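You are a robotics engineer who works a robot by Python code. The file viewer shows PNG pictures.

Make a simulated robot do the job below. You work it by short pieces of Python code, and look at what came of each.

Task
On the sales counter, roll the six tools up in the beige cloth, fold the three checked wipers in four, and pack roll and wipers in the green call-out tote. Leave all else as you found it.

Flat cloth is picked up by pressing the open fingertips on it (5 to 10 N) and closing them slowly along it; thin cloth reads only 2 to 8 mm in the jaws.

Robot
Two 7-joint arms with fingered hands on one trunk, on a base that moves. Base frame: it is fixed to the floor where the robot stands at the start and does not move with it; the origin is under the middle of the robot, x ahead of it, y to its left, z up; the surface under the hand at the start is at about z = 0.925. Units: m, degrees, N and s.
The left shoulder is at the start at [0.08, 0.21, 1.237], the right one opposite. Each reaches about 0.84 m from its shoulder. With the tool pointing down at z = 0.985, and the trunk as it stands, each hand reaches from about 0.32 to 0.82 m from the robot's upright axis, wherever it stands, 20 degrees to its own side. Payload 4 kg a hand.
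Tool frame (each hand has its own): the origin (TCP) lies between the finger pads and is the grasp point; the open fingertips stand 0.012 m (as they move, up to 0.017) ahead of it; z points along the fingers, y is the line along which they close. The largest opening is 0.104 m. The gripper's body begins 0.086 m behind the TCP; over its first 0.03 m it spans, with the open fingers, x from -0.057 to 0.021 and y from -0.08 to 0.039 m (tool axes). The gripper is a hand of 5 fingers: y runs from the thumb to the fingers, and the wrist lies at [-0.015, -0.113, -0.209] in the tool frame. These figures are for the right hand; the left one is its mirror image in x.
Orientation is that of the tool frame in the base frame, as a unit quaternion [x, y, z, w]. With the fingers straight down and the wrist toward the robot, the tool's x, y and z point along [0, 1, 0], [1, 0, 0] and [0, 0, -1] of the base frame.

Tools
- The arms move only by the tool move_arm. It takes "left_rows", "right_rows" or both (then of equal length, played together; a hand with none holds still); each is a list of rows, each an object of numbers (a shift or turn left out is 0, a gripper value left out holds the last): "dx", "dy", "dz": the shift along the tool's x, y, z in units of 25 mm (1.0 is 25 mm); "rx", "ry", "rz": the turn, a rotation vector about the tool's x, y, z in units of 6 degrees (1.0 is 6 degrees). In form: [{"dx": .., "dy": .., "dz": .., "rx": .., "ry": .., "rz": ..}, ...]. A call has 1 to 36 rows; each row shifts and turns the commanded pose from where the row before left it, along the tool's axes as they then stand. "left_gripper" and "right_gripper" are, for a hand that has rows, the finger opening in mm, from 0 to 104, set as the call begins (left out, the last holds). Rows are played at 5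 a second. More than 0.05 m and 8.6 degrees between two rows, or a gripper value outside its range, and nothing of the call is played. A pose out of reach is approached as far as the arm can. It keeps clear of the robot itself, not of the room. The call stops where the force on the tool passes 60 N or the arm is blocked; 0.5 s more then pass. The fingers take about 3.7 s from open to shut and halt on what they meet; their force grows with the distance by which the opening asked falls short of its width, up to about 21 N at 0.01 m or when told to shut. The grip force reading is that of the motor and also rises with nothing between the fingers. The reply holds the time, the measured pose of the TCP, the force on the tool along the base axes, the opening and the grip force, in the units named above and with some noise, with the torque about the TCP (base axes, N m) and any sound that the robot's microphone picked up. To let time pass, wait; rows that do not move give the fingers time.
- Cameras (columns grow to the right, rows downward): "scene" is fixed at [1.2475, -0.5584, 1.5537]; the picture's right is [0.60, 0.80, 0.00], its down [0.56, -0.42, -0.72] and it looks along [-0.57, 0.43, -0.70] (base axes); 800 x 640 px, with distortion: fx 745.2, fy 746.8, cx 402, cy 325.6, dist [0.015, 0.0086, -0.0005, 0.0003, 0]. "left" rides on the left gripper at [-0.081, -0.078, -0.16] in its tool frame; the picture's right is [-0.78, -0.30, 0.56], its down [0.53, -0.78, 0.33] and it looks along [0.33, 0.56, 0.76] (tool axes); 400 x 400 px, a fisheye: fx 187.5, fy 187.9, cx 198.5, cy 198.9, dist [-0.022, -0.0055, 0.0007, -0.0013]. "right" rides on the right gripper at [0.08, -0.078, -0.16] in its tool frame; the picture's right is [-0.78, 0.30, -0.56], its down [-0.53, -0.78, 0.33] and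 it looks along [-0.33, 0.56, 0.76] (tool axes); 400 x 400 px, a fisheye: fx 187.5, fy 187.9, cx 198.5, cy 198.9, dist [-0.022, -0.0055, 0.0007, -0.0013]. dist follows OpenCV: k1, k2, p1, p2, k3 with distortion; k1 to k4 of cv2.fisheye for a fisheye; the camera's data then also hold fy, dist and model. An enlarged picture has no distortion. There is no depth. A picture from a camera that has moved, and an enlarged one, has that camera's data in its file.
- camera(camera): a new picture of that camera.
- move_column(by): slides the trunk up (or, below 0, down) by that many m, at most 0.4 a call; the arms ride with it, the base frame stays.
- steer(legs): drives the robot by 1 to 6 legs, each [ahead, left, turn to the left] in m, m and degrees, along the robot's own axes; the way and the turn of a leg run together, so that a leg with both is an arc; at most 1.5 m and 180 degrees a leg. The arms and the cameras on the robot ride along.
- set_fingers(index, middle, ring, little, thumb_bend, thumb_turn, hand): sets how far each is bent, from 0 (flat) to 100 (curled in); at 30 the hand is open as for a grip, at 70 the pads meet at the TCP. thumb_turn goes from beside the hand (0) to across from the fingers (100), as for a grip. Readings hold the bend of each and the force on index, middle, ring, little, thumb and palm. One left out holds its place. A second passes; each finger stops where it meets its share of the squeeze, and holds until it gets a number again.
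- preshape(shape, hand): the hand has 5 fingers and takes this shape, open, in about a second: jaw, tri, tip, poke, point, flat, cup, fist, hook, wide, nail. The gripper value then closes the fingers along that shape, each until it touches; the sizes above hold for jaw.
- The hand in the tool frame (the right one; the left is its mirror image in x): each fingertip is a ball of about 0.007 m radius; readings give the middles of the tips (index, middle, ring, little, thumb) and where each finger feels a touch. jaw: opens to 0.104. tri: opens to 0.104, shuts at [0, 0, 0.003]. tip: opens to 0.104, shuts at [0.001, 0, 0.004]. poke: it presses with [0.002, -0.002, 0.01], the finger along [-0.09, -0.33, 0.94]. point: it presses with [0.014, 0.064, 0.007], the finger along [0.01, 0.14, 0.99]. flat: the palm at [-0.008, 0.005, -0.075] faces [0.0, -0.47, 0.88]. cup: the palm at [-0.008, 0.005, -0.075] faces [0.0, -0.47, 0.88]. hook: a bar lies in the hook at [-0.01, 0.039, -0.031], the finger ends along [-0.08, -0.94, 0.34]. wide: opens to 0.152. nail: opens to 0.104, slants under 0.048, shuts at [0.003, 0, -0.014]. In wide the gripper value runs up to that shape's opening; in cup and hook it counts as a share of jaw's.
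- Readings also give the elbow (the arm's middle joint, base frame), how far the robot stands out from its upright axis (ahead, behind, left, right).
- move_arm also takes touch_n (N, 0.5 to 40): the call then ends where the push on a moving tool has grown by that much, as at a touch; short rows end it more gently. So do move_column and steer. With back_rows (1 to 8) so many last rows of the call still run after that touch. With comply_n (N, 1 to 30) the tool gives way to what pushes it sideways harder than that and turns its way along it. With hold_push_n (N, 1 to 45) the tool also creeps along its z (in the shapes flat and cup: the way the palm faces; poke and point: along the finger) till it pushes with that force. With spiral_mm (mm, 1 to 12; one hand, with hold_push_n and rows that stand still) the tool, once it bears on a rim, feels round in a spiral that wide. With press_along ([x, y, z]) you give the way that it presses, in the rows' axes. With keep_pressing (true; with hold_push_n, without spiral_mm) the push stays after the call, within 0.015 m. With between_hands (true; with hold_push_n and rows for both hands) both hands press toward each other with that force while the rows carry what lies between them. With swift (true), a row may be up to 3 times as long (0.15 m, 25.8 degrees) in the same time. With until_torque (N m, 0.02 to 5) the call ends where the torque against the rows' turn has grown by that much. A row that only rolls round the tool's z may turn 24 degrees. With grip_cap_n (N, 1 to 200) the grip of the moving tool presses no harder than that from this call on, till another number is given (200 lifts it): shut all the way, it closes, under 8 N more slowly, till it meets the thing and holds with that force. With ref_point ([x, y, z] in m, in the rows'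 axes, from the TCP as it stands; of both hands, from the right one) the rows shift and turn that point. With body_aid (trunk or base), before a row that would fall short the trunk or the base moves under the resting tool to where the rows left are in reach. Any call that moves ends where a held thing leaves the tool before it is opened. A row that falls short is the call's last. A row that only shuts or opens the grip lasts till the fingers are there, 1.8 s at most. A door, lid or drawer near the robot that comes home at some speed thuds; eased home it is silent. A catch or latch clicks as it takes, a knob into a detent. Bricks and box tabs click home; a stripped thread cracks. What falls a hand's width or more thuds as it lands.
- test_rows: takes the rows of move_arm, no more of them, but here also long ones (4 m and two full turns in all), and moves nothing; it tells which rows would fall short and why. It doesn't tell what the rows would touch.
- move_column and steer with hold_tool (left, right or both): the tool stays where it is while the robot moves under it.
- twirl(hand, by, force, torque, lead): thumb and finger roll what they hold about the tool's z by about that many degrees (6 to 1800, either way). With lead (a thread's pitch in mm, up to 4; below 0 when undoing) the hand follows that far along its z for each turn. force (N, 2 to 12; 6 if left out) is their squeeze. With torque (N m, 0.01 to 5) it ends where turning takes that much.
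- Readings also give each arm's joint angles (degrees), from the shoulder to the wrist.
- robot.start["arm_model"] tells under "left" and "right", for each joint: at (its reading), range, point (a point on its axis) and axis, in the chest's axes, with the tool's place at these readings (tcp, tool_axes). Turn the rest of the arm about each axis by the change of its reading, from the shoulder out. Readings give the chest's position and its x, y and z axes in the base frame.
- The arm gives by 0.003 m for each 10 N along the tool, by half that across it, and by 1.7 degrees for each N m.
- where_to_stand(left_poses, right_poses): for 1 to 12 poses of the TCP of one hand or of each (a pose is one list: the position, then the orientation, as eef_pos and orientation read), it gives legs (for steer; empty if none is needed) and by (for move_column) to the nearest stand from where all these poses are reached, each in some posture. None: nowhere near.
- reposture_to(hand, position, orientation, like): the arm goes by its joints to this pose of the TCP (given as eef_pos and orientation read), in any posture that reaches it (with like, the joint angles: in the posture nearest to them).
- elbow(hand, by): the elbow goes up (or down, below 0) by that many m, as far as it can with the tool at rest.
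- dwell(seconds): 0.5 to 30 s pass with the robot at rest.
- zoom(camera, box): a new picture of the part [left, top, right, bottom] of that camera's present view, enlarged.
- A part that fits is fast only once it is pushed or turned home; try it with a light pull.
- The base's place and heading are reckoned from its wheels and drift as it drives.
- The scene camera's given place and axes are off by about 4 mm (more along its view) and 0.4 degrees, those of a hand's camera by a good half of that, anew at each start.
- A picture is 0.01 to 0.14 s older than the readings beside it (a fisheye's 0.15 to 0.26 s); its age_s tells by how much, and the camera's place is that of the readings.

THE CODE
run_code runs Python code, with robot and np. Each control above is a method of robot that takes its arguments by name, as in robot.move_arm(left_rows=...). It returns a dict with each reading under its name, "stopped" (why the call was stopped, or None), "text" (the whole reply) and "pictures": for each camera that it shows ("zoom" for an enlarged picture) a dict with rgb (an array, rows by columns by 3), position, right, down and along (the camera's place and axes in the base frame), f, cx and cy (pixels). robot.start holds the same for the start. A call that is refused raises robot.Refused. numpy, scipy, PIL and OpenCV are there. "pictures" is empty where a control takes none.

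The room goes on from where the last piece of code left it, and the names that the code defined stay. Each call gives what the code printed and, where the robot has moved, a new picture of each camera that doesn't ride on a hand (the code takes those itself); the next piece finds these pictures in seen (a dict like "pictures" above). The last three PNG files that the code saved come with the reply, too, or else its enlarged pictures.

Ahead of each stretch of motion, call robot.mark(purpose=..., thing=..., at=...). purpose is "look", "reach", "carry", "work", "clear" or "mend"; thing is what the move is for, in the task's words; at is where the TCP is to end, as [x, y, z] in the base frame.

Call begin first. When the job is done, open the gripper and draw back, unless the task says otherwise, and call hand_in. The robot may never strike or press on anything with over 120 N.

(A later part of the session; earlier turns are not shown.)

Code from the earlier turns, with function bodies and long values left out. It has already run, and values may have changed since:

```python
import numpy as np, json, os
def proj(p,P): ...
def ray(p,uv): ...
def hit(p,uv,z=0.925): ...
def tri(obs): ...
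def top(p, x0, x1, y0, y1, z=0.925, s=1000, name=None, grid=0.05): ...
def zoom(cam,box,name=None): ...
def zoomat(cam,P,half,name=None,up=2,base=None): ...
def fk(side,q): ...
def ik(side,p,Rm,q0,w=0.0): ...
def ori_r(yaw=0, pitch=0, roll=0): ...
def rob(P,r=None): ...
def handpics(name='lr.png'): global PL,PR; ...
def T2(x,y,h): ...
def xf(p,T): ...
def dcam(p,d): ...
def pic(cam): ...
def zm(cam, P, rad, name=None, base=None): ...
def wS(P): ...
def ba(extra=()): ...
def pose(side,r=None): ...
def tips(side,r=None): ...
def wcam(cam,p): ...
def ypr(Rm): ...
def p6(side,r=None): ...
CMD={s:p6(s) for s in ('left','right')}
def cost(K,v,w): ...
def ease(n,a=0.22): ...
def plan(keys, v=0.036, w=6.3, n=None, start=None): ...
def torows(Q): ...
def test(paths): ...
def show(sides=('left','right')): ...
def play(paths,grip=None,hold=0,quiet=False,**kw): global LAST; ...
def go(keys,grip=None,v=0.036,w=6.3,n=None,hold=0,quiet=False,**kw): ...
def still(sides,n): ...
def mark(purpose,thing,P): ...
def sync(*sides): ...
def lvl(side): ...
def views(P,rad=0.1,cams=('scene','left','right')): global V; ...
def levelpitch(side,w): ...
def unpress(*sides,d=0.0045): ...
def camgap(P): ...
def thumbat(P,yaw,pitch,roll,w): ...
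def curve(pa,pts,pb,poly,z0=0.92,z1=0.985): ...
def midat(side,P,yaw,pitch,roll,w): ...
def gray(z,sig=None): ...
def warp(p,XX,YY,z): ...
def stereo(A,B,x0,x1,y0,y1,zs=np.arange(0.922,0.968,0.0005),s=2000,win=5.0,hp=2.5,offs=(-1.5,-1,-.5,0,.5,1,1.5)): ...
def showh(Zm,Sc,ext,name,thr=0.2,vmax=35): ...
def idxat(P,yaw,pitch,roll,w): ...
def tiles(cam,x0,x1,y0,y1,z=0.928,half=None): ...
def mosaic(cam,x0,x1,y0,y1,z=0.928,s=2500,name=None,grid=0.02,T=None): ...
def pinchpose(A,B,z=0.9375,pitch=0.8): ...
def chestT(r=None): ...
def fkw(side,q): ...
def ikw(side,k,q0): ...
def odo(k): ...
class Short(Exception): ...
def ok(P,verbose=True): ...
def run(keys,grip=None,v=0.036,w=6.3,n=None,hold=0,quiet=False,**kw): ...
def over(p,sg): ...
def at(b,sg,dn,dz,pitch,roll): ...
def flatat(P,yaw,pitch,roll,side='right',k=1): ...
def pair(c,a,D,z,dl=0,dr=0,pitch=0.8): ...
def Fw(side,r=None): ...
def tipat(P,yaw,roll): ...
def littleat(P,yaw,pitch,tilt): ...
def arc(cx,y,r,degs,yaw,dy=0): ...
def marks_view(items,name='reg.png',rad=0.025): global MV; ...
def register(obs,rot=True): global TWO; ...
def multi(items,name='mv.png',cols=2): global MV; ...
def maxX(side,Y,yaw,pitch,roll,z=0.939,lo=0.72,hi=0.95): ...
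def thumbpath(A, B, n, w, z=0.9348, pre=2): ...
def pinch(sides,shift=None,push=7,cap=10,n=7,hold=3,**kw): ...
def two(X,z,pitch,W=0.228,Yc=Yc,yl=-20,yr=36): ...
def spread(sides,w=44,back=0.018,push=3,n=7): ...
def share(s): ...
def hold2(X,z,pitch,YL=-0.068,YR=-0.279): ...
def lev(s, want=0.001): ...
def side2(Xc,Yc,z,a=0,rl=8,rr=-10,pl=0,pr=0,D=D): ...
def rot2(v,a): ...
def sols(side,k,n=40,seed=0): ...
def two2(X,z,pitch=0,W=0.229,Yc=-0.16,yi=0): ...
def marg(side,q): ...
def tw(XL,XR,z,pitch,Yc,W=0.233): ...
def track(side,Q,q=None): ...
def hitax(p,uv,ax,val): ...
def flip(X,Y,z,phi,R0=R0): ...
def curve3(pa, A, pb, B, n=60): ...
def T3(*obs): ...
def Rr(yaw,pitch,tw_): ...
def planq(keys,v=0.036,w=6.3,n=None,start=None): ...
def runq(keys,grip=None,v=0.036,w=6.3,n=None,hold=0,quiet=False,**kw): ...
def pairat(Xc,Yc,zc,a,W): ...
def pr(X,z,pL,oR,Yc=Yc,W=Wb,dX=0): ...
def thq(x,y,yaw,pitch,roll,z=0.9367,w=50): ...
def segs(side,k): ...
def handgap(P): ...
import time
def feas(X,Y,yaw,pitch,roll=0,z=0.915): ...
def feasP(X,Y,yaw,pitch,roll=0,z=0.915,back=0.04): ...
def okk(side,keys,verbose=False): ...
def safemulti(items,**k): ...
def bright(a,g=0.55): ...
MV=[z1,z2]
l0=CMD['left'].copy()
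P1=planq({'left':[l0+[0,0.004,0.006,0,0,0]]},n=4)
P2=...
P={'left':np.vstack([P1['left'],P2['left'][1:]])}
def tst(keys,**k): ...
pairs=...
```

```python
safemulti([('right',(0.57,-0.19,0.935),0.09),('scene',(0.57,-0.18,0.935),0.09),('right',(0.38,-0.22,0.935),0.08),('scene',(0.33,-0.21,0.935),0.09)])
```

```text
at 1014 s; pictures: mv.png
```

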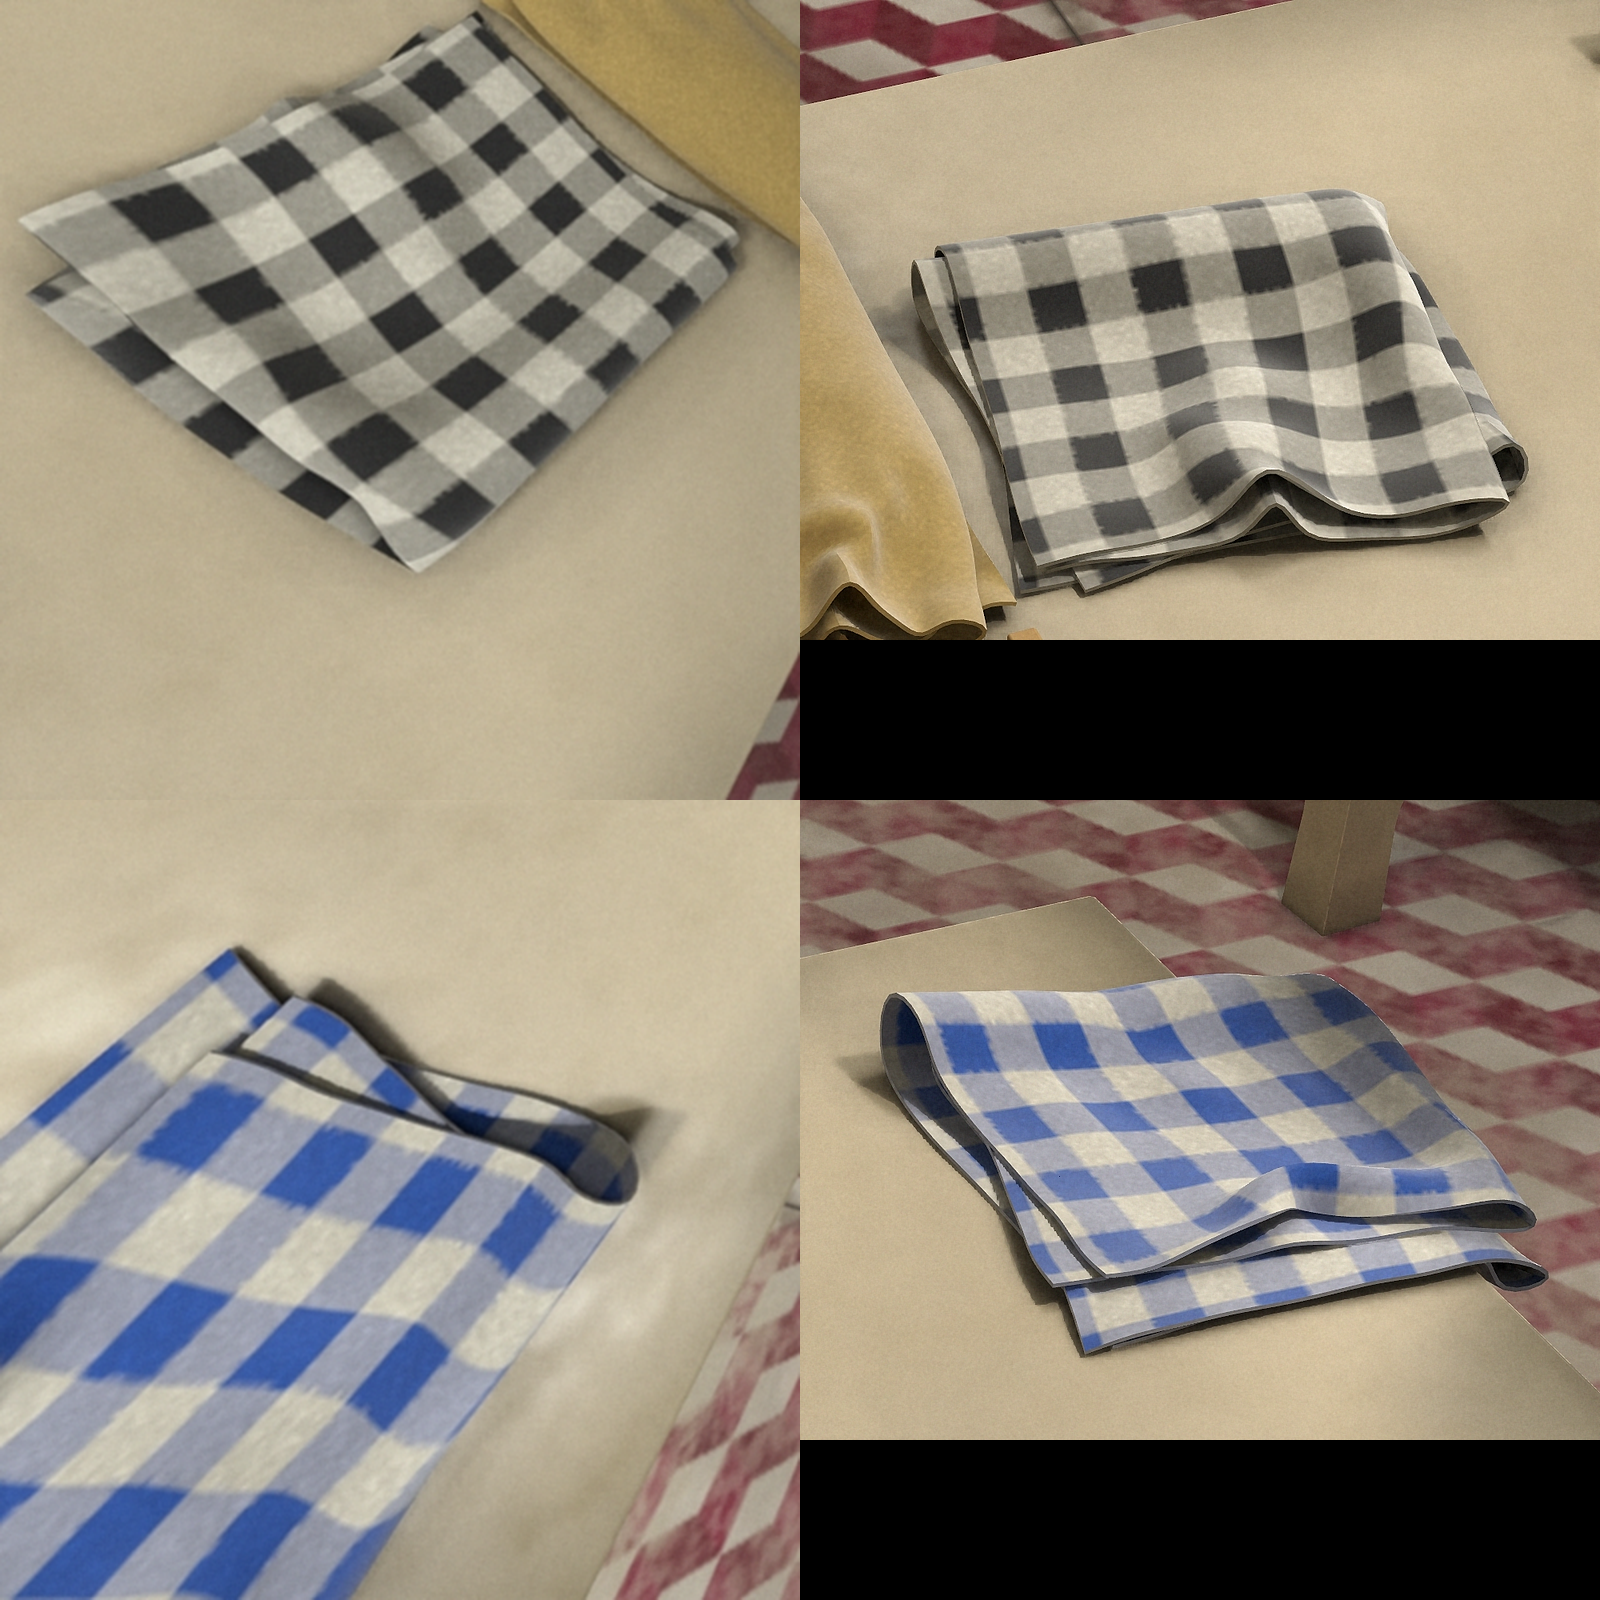

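```python
print('black spine',[np.round(hit(MV[0],uv,0.933),3).tolist() for uv in [(420,573),(530,480),(640,365),(735,265)]])
print('blue spine',[np.round(hit(MV[2],uv,0.937),3).tolist() for uv in [(636,390),(560,505),(480,615),(400,725),(352,799)]])
print('blue corners',T3((235,947),(1083,1355)),T3((295,997),(1052,1287)),T3((212,1051),(1103,1277)))
print('black check',T3((470,388),(1255,270)),T3((553,318),(1160,288)))
```

```text
black spine [[0.501, -0.214, 0.933], [0.535, -0.222, 0.933], [0.582, -0.227, 0.933], [0.633, -0.232, 0.933]]
blue spine [[0.388, -0.281, 0.937], [0.364, -0.28, 0.937], [0.344, -0.278, 0.937], [0.327, -0.275, 0.937], [0.317, -0.275, 0.937]]
blue corners (array([ 0.4043, -0.137 ,  0.9263]), array([0.1, 0.1])) (array([ 0.4013, -0.16  ,  0.9314]), array([0.2, 0.2])) (array([ 0.3891, -0.1556,  0.9345]), array([0.3, 0.3]))
black check (array([ 0.5481, -0.1897,  0.9398]), array([1.2, 1.2])) (array([ 0.5773, -0.1933,  0.9391]), array([0.5, 0.5]))
at 1014 s; pictures: none, as the robot has not moved
```

```python
n_=np.array([np.cos(np.radians(83)),np.sin(np.radians(83))]); c=np.array([0.567,-0.226])+0.011*n_
keys={'left':[(0.52,0.2,1.11,30,0,0),(0.54,-0.02,1.08,-35,0,0),(0.563,-0.17,1.02,-85,1,0),(c[0],c[1],0.975,-97,2,0)],
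      'right':[(0.605,-0.31,1.09,10,0,0),(0.61,-0.37,1.10,14,0,0),(0.615,-0.42,1.10,18,0,0),(0.615,-0.43,1.10,20,0,0)]}
P=planq(keys,w=7.5); print(len(P['left']),ok(P),handgap(P).min())
trip=[(c[0],c[1],0.939,-97,2,0),(c[0]+0.004,c[1]+0.03,1.0,-97,2,0),(0.56,-0.1,1.085,-80,0,0),(0.50,0.05,1.10,-15,0,0),(0.43,0.18,1.10,50,-3,0),(0.395,0.255,1.09,85,-8,0),(0.395,0.325,1.04,90,-20,0),(0.395,0.39,1.015,90,-20,0),(0.395,0.455,0.95,90,-12,0)]
PP=planq({'left':keys['left']+trip,'right':keys['right']+[keys['right'][-1]]*len(trip)},w=7.5); print(ok(PP))
```

```text
31 True 0.166
True
at 1014 s; pictures: scene
```

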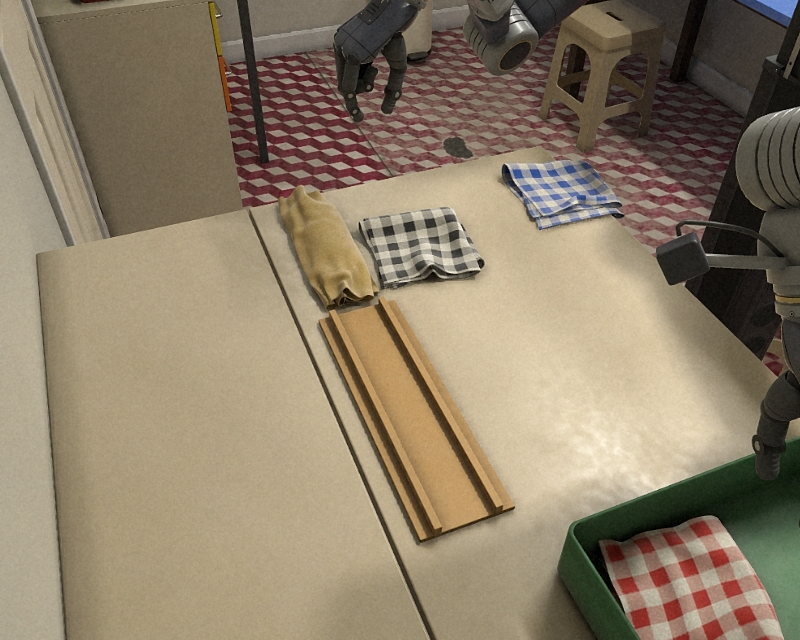

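```python
keys={'left':[(0.52,0.2,1.11,30,0,0),(0.54,-0.02,1.08,-35,0,0),(0.563,-0.17,1.02,-85,1,0),(c[0],c[1],0.97,-97,2,0),(c[0],c[1],0.945,-97,2,0)],
      'right':[(0.615,-0.30,1.085,8,0,0),(0.64,-0.345,1.09,9,0,0),(0.66,-0.375,1.09,10,0,0),(0.66,-0.38,1.09,10,0,0),(0.66,-0.38,1.09,10,0,0)]}
P=planq(keys,w=7.5); print(len(P['left']),ok(P),handgap(P).min())
mark('reach','black checked wiper',np.r_[c,0.939])
if ok(P):
    play(P)
    print(tips('left'))
    safemulti([('scene',(0.57,-0.19,0.94),0.09),('left',(0.57,-0.2,0.935),0.08),('right',(0.57,-0.22,0.94),0.08)])
```

```text
32 True 0.126
left [  0.5697  -0.2144   0.944  -96.7455   1.3965  -0.3889] err mm [ 1.3  0.7 -1. ] F [-0.2, 0.5, 0.9] open 0.0323 grip 0.0 ff [0.1, 0.0, 0.1, 0.1, 0.0, 0.0] elbow [0.357 0.085 1.154] q [11.4, 73.9, -76.6, 46.8, 104.8, -72.4, -68.9]
right [ 0.659  -0.3813  1.089   9.4204  0.091   0.4635] err mm [-1.  -1.3 -1. ] F [-0.2, -0.6, 1.3] open 0.029 grip 0.0 ff [0.0, 0.1, 0.0, 0.1, 0.1, 0.2] elbow [ 0.332 -0.479  1.096] q [13.3, 64.8, -22.7, 69.6, 24.1, -92.1, 4.1]
  | left joints allow a turn about the tool's z of: [30.0, -190.0]
  | right joints allow a turn about the tool's z of: [100.0, -70.0]
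[[ 0.5664 -0.2378  0.9405]
 [ 0.5784 -0.2099  0.9905]
 [ 0.5958 -0.2089  0.9993]
 [ 0.608  -0.2083  1.0062]
 [ 0.5725 -0.1909  0.9402]]
at 1021 s; pictures: scene, mv.png
```

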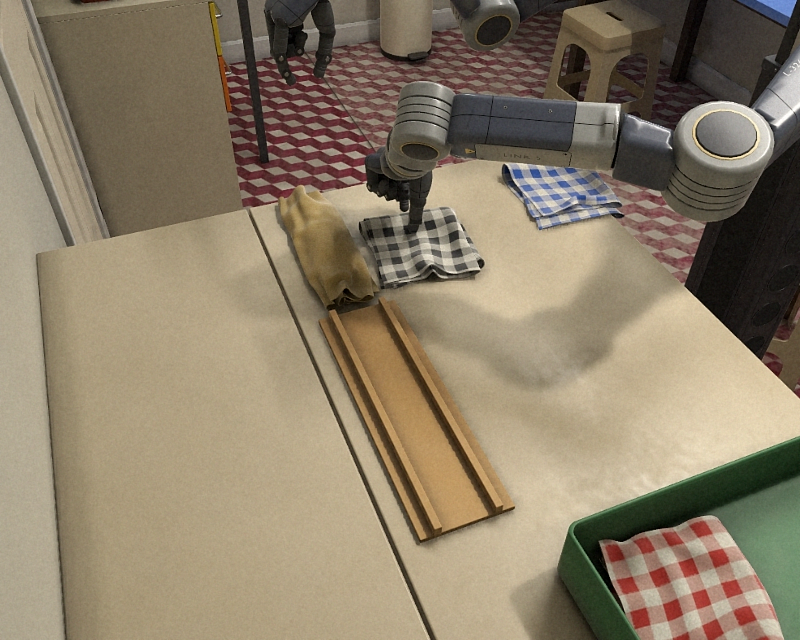

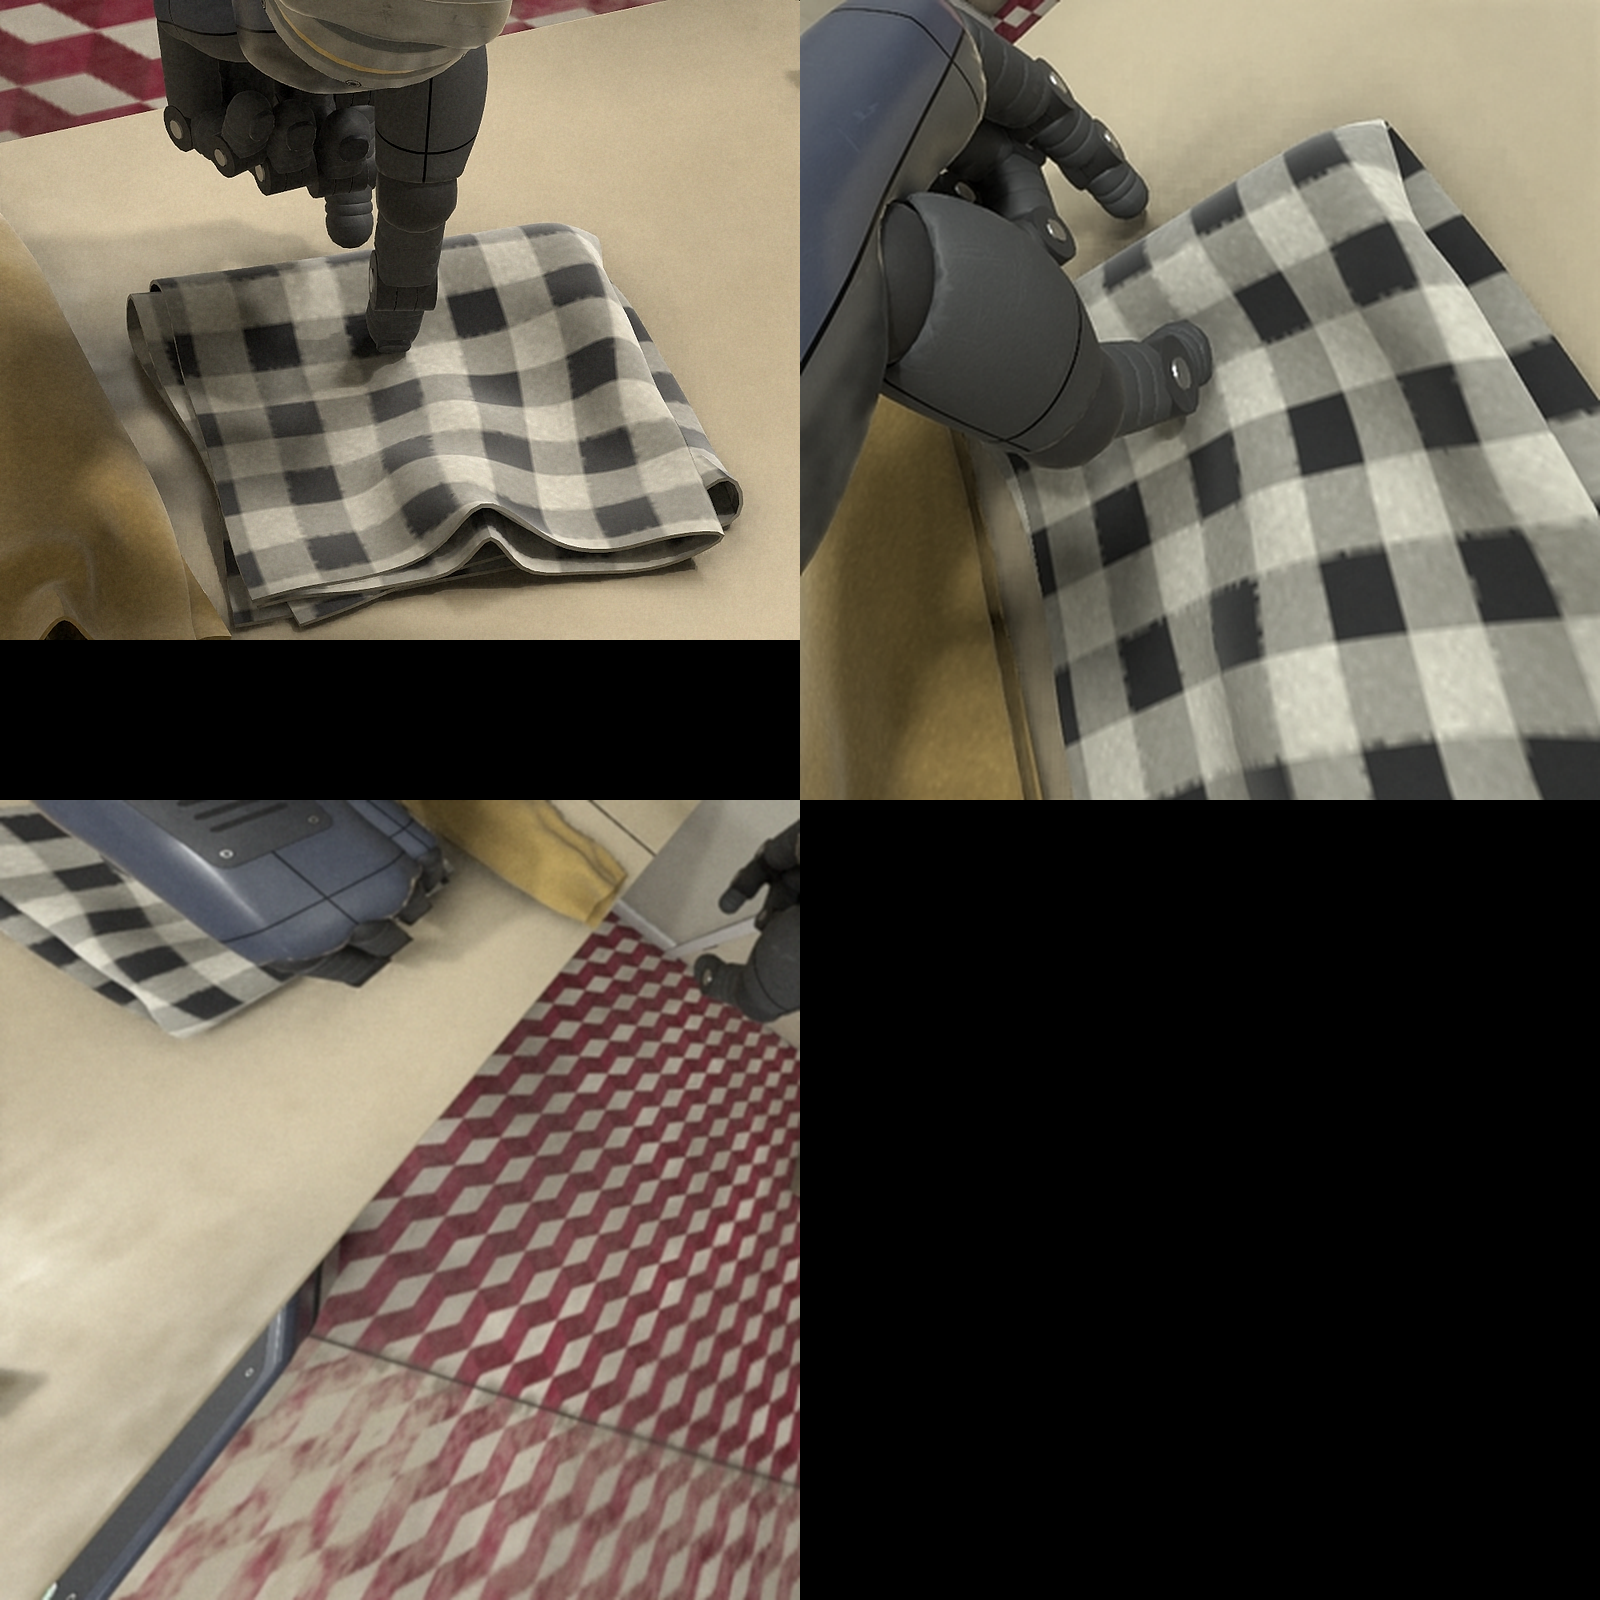

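```python
mark('work','black checked wiper',np.r_[c+0.016*n_,0.938])
a=CMD['left'].copy(); b=np.array([c[0]-0.001,c[1],0.9395,-97,2.6,0])
play({'left':np.array([a,(a+b)/2,b,b,b])},hold_push_n=5); print(tips('left')[[0,4]])
CMD['left'][2]=p6('left')[2]
pinch(['left'],{'left':0.016*n_},push=5,cap=10,n=7,hold=4)
print(tips('left')[[0,4]])
safemulti([('scene',(0.57,-0.19,0.94),0.09),('left',(0.57,-0.2,0.935),0.08)])
```

```text
left [  0.5685  -0.2141   0.9397 -96.7496   1.9068  -0.0418] err mm [1.1 1.  0.2] F [1.8, 2.1, 5.2] open 0.0328 grip 0.0 ff [0.0, 0.0, 0.0, 0.0, 0.1, 0.0] elbow [0.355 0.087 1.149] q [11.9, 73.1, -76.4, 47.2, 104.6, -71.7, -69.5]
  | left joints allow a turn about the tool's z of: [30.0, -190.0]
[[ 0.5652 -0.2376  0.9364]
 [ 0.5713 -0.1907  0.9357]]
left [  0.5704  -0.1993   0.9408 -96.7506   2.2249   0.0201] err mm [ 1.1 -0.1  1.1] F [-1.1, 2.0, 4.9] open 0.0 grip 9.7 ff [0.0, 0.1, 0.0, 0.0, 0.1, 0.1] elbow [0.352 0.096 1.148] q [13.8, 72.8, -75.8, 47.7, 104.5, -72.9, -70.8]
  | left joints allow a turn about the tool's z of: [30.0, -200.0]
[[ 0.5642 -0.2026  0.9366]
 [ 0.5709 -0.1904  0.9364]]
at 1025 s; pictures: scene, mv.png
```

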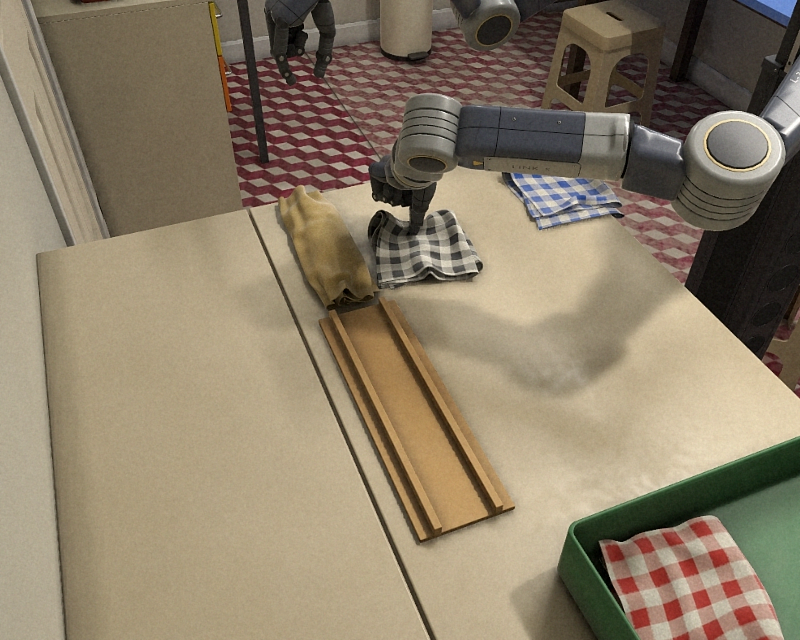

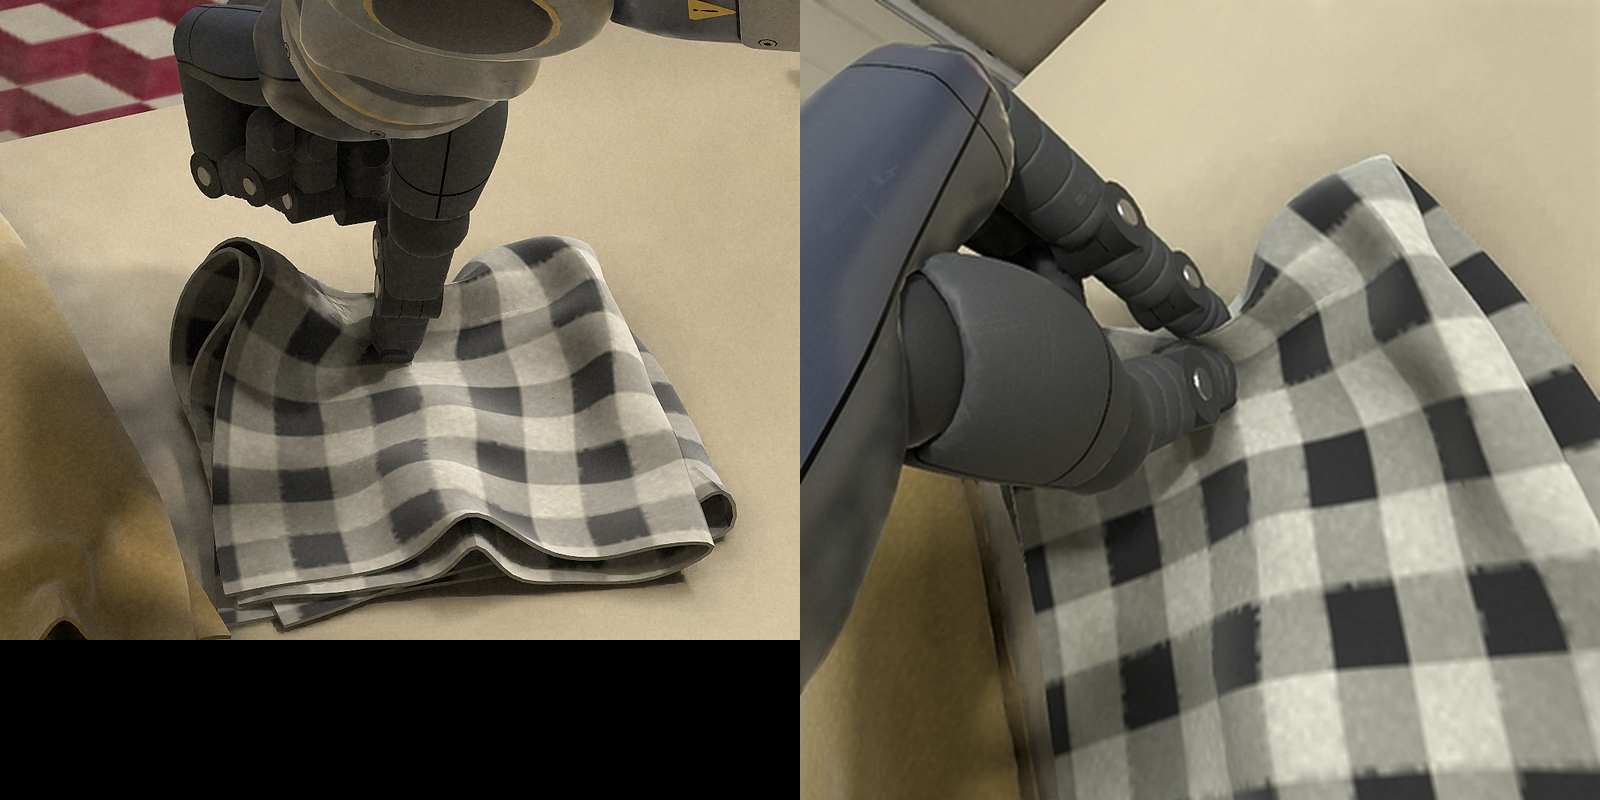

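```python
unpress('left',d=0.002); CMD['left'][3:]=(-97,2.6,0)
p=CMD['left'][:2].copy()
mark('carry','black checked wiper',(0.395,0.455,0.95))
runq({'left':[(p[0]+0.002*n_[0],p[1]+0.002*n_[1],0.96,-97,2,0),(p[0]+0.014*n_[0],p[1]+0.014*n_[1],1.005,-97,2,0)]},v=0.015)
safemulti([('scene',(0.57,-0.16,0.96),0.10),('left',(0.57,-0.16,0.96),0.09),('right',(0.57,-0.19,0.96),0.1)])
```

```text
left [  0.5722  -0.1848   1.0046 -96.7444   1.4915  -0.453 ] err mm [ 0.   0.7 -0.4] F [-0.5, -0.5, -1.4] open 0.0 grip 9.8 ff [0.0, 0.0, 0.0, 0.0, 0.1, 0.2] elbow [0.357 0.108 1.18 ] q [15.8, 79.3, -74.1, 50.5, 106.6, -78.8, -66.1]
  | left joints allow a turn about the tool's z of: [40.0, -200.0]
at 1027 s; pictures: scene, mv.png
```

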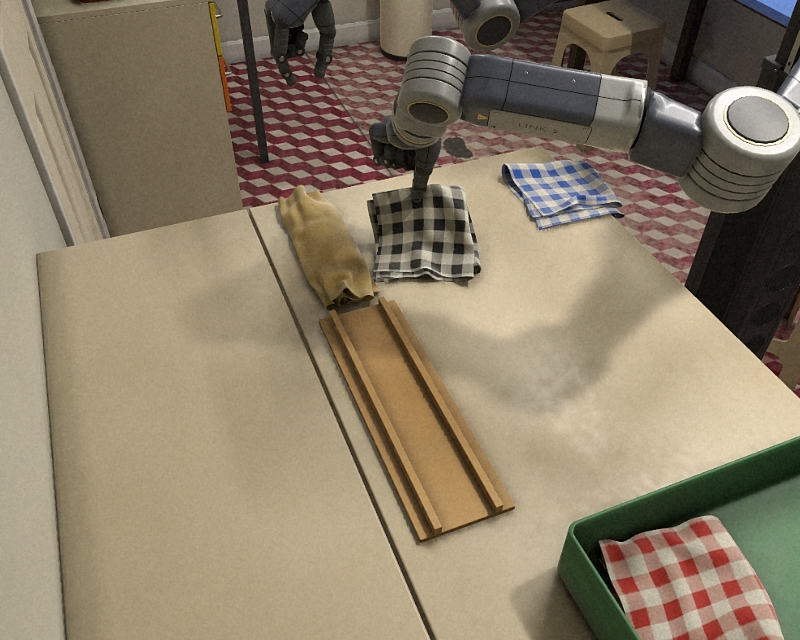

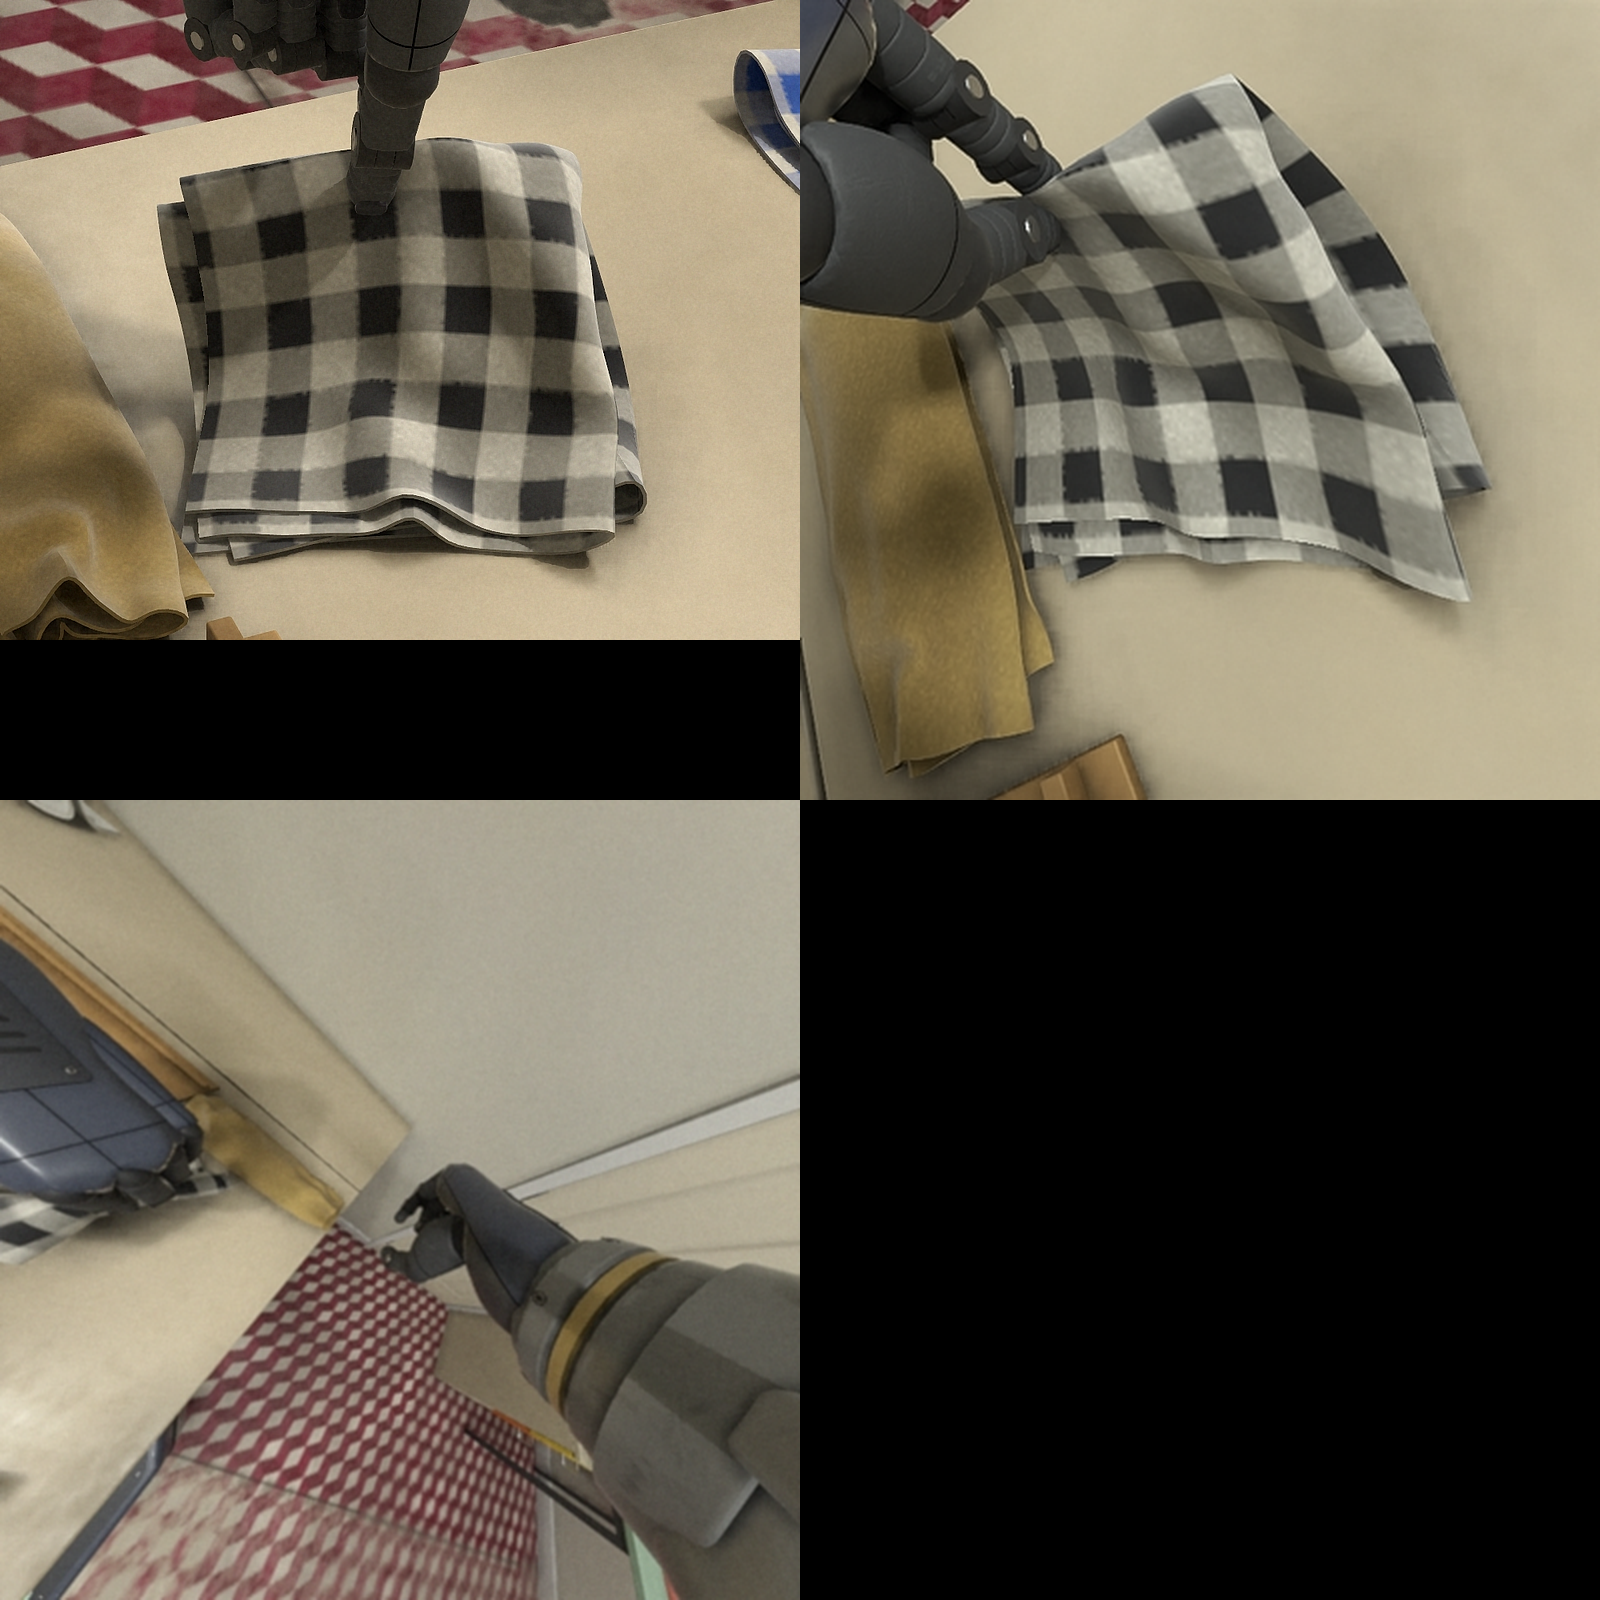

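```python
X=0.395
keys=[(0.566,-0.125,1.08,-88,0,0),(0.51,0.03,1.10,-25,0,0),(0.44,0.17,1.10,45,-3,0),(X+0.003,0.25,1.09,85,-8,0),(X,0.29,1.06,90,-13,0),(X,0.325,1.04,90,-20,0),(X,0.365,1.027,90,-22,0),(X,0.39,1.015,90,-20,0)]
P1=planq({'left':keys[:4]},v=0.032,w=7); P2=planq({'left':keys[4:]},v=0.018,start={'left':P1['left'][-1]})
print(len(P1['left']),len(P2['left']),ok({'left':np.vstack([P1['left'],P2['left'][1:]])}))
play(P1); time.sleep(1.0)
safemulti([('scene',(0.4,0.25,1.04),0.10),('left',(0.4,0.27,1.02),0.10)])
```

```text
35 12 True
left [ 0.3972  0.2502  1.0939 85.2205 -7.401   0.4213] err mm [-0.8  0.2  3.9] F [-2.3, -1.8, -0.4] open 0.0 grip 10.1 ff [0.0, 0.0, 0.0, 0.0, 0.0, 0.0] elbow [0.106 0.302 1.306] q [81.2, 103.0, -83.5, 103.3, 75.6, -102.1, 104.6]
  | left joints allow a turn about the tool's z of: [190.0, -10.0]
at 1035 s; pictures: scene, mv.png
```

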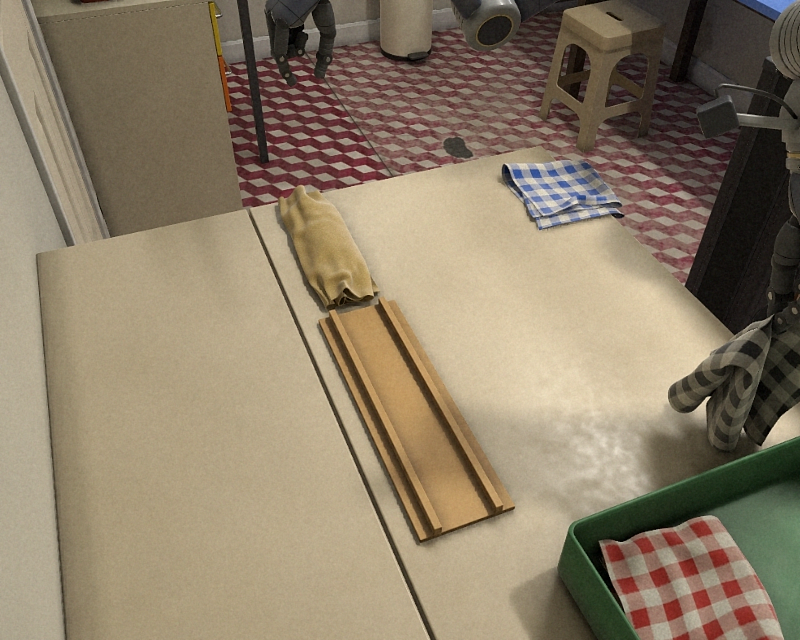

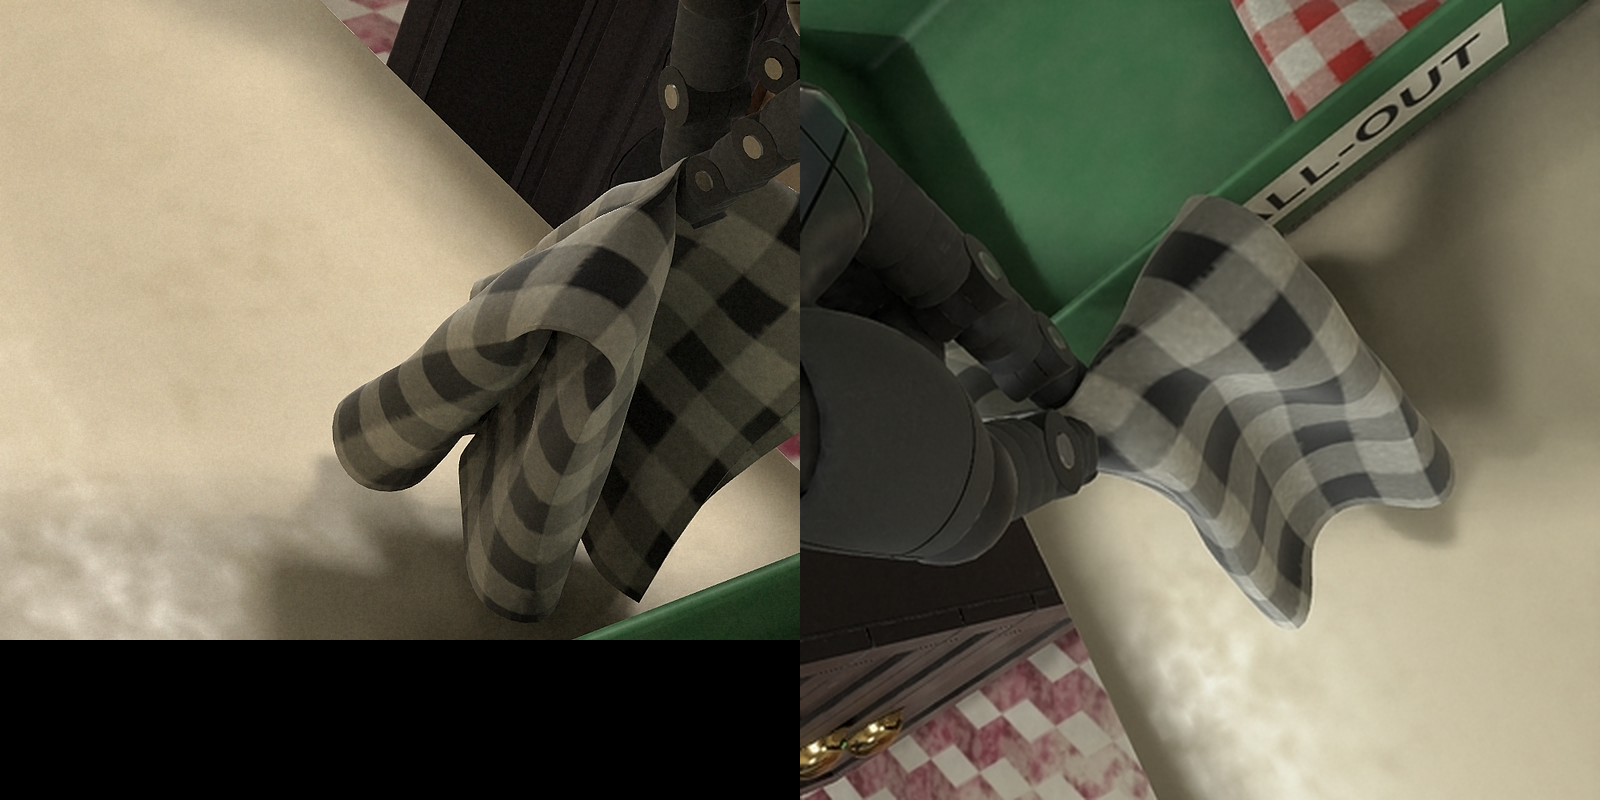

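```python
print('spine +X end',T3((615,365),(1205,197)))
print('tube 1 bottom',T3((335,420),(1455,480)))
for z in (0.97,0.98): print(z,'tube2',np.round(hit(MV[0],(520,620),z),3),'wing corner',np.round(hit(MV[0],(640,600),z),3),'ridge',np.round(hit(MV[1],(495,628),z),3))
```

```text
spine +X end (array([0.4452, 0.2801, 1.07  ]), array([1., 1.]))
tube 1 bottom (array([0.4442, 0.2042, 0.9663]), array([0.7, 0.7]))
0.97 tube2 [0.444 0.289 0.97 ] wing corner [0.407 0.295 0.97 ] ridge [0.378 0.192 0.97 ]
0.98 tube2 [0.451 0.294 0.98 ] wing corner [0.415 0.3   0.98 ] ridge [0.381 0.192 0.98 ]
at 1035 s; pictures: none, as the robot has not moved
```

```python
keys=[(0.397,0.258,1.068,100,-12,0),(0.40,0.285,1.045,102,-18,0),(0.403,0.32,1.033,98,-22,0),(0.402,0.352,1.027,94,-23,0)]
P=planq({'left':keys},v=0.014,w=5); print(len(P['left']),ok(P))
if ok(P):
    play(P); time.sleep(1.0)
    safemulti([('scene',(0.42,0.30,1.0),0.10),('left',(0.4,0.31,0.99),0.10)])
```

```text
14 True
left [  0.4005   0.3513   1.0312  94.1567 -22.3108   0.2917] err mm [-1.5 -0.7  4.2] F [-0.5, 0.0, 0.0] open 0.0 grip 9.9 ff [0.0, 0.0, 0.1, 0.0, 0.0, 0.0] elbow [0.085 0.309 1.263] q [85.3, 94.2, -89.2, 78.6, 79.3, -91.0, 87.2]
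  | left joints allow a turn about the tool's z of: [150.0, -60.0]
at 1040 s; pictures: scene, mv.png
```

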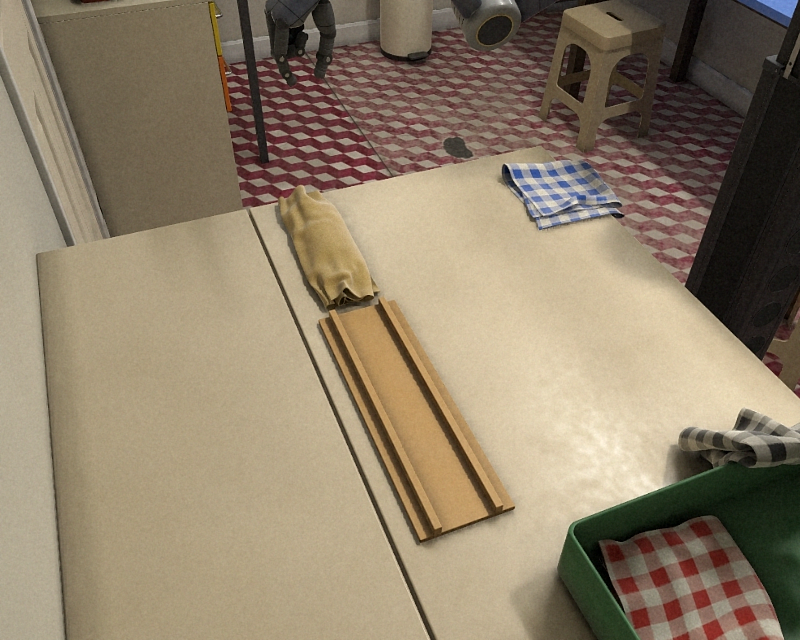

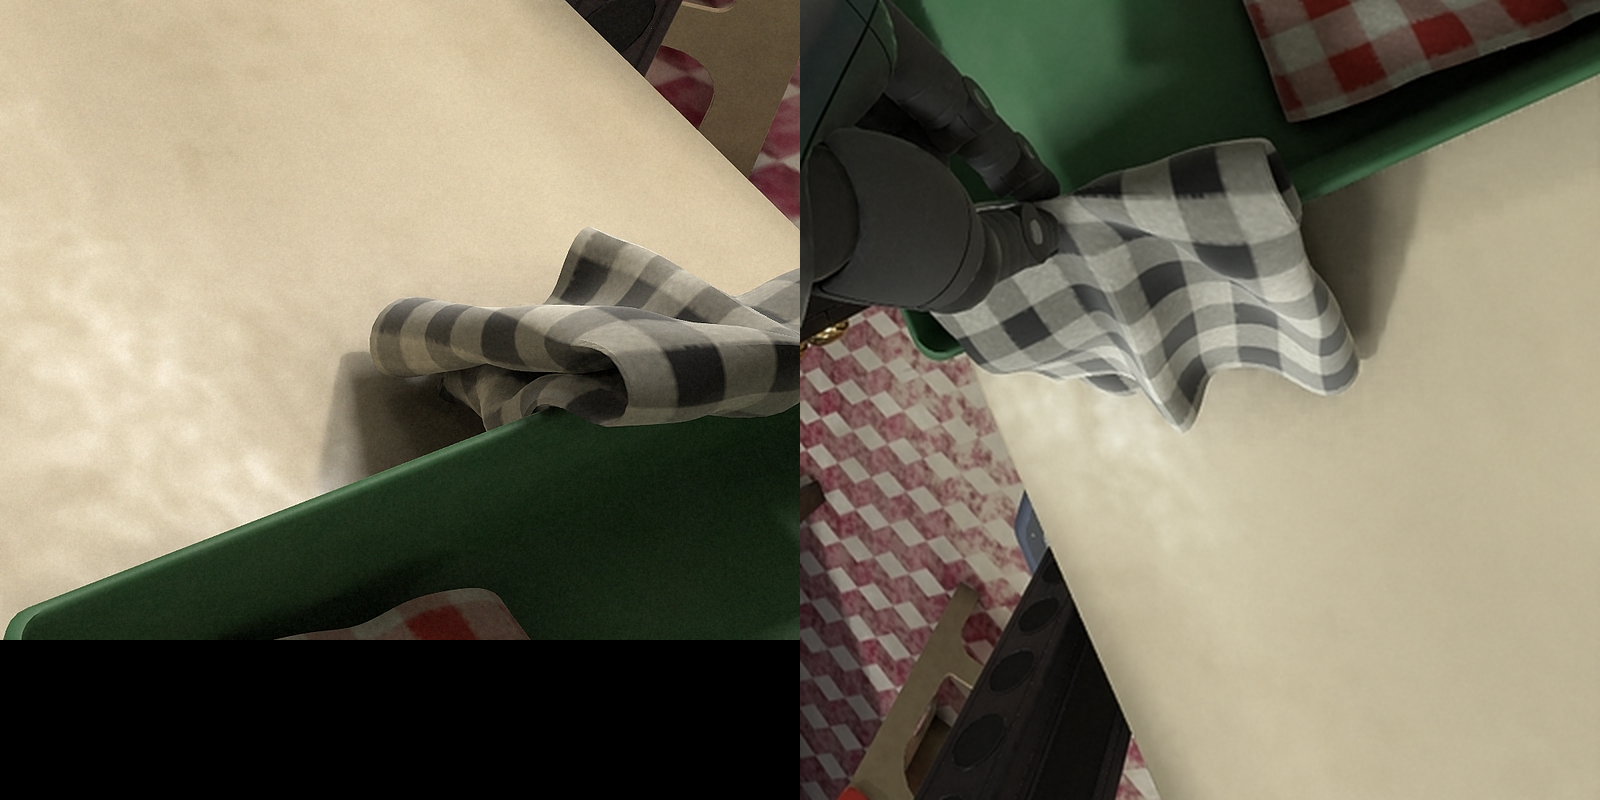

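```python
keys=[(0.40,0.375,1.02,92,-22,0),(0.398,0.398,1.008,90,-20,0)]
P=planq({'left':keys},v=0.012,w=5); print(len(P['left']),ok(P))
if ok(P):
    play(P); time.sleep(1.0)
    safemulti([('scene',(0.42,0.31,1.0),0.09),('left',(0.4,0.33,0.99),0.09)])
```

```text
7 True
left [  0.3969   0.3978   1.0131  90.2009 -19.7406   0.1847] err mm [-1.1 -0.2  5.1] F [-1.5, 0.2, 0.4] open 0.0 grip 9.5 ff [0.1, 0.0, 0.0, 0.0, 0.1, 0.1] elbow [0.083 0.31  1.256] q [85.7, 92.8, -91.8, 72.2, 76.3, -85.2, 77.5]
  | left joints allow a turn about the tool's z of: [130.0, -70.0]
at 1044 s; pictures: scene, mv.png
```

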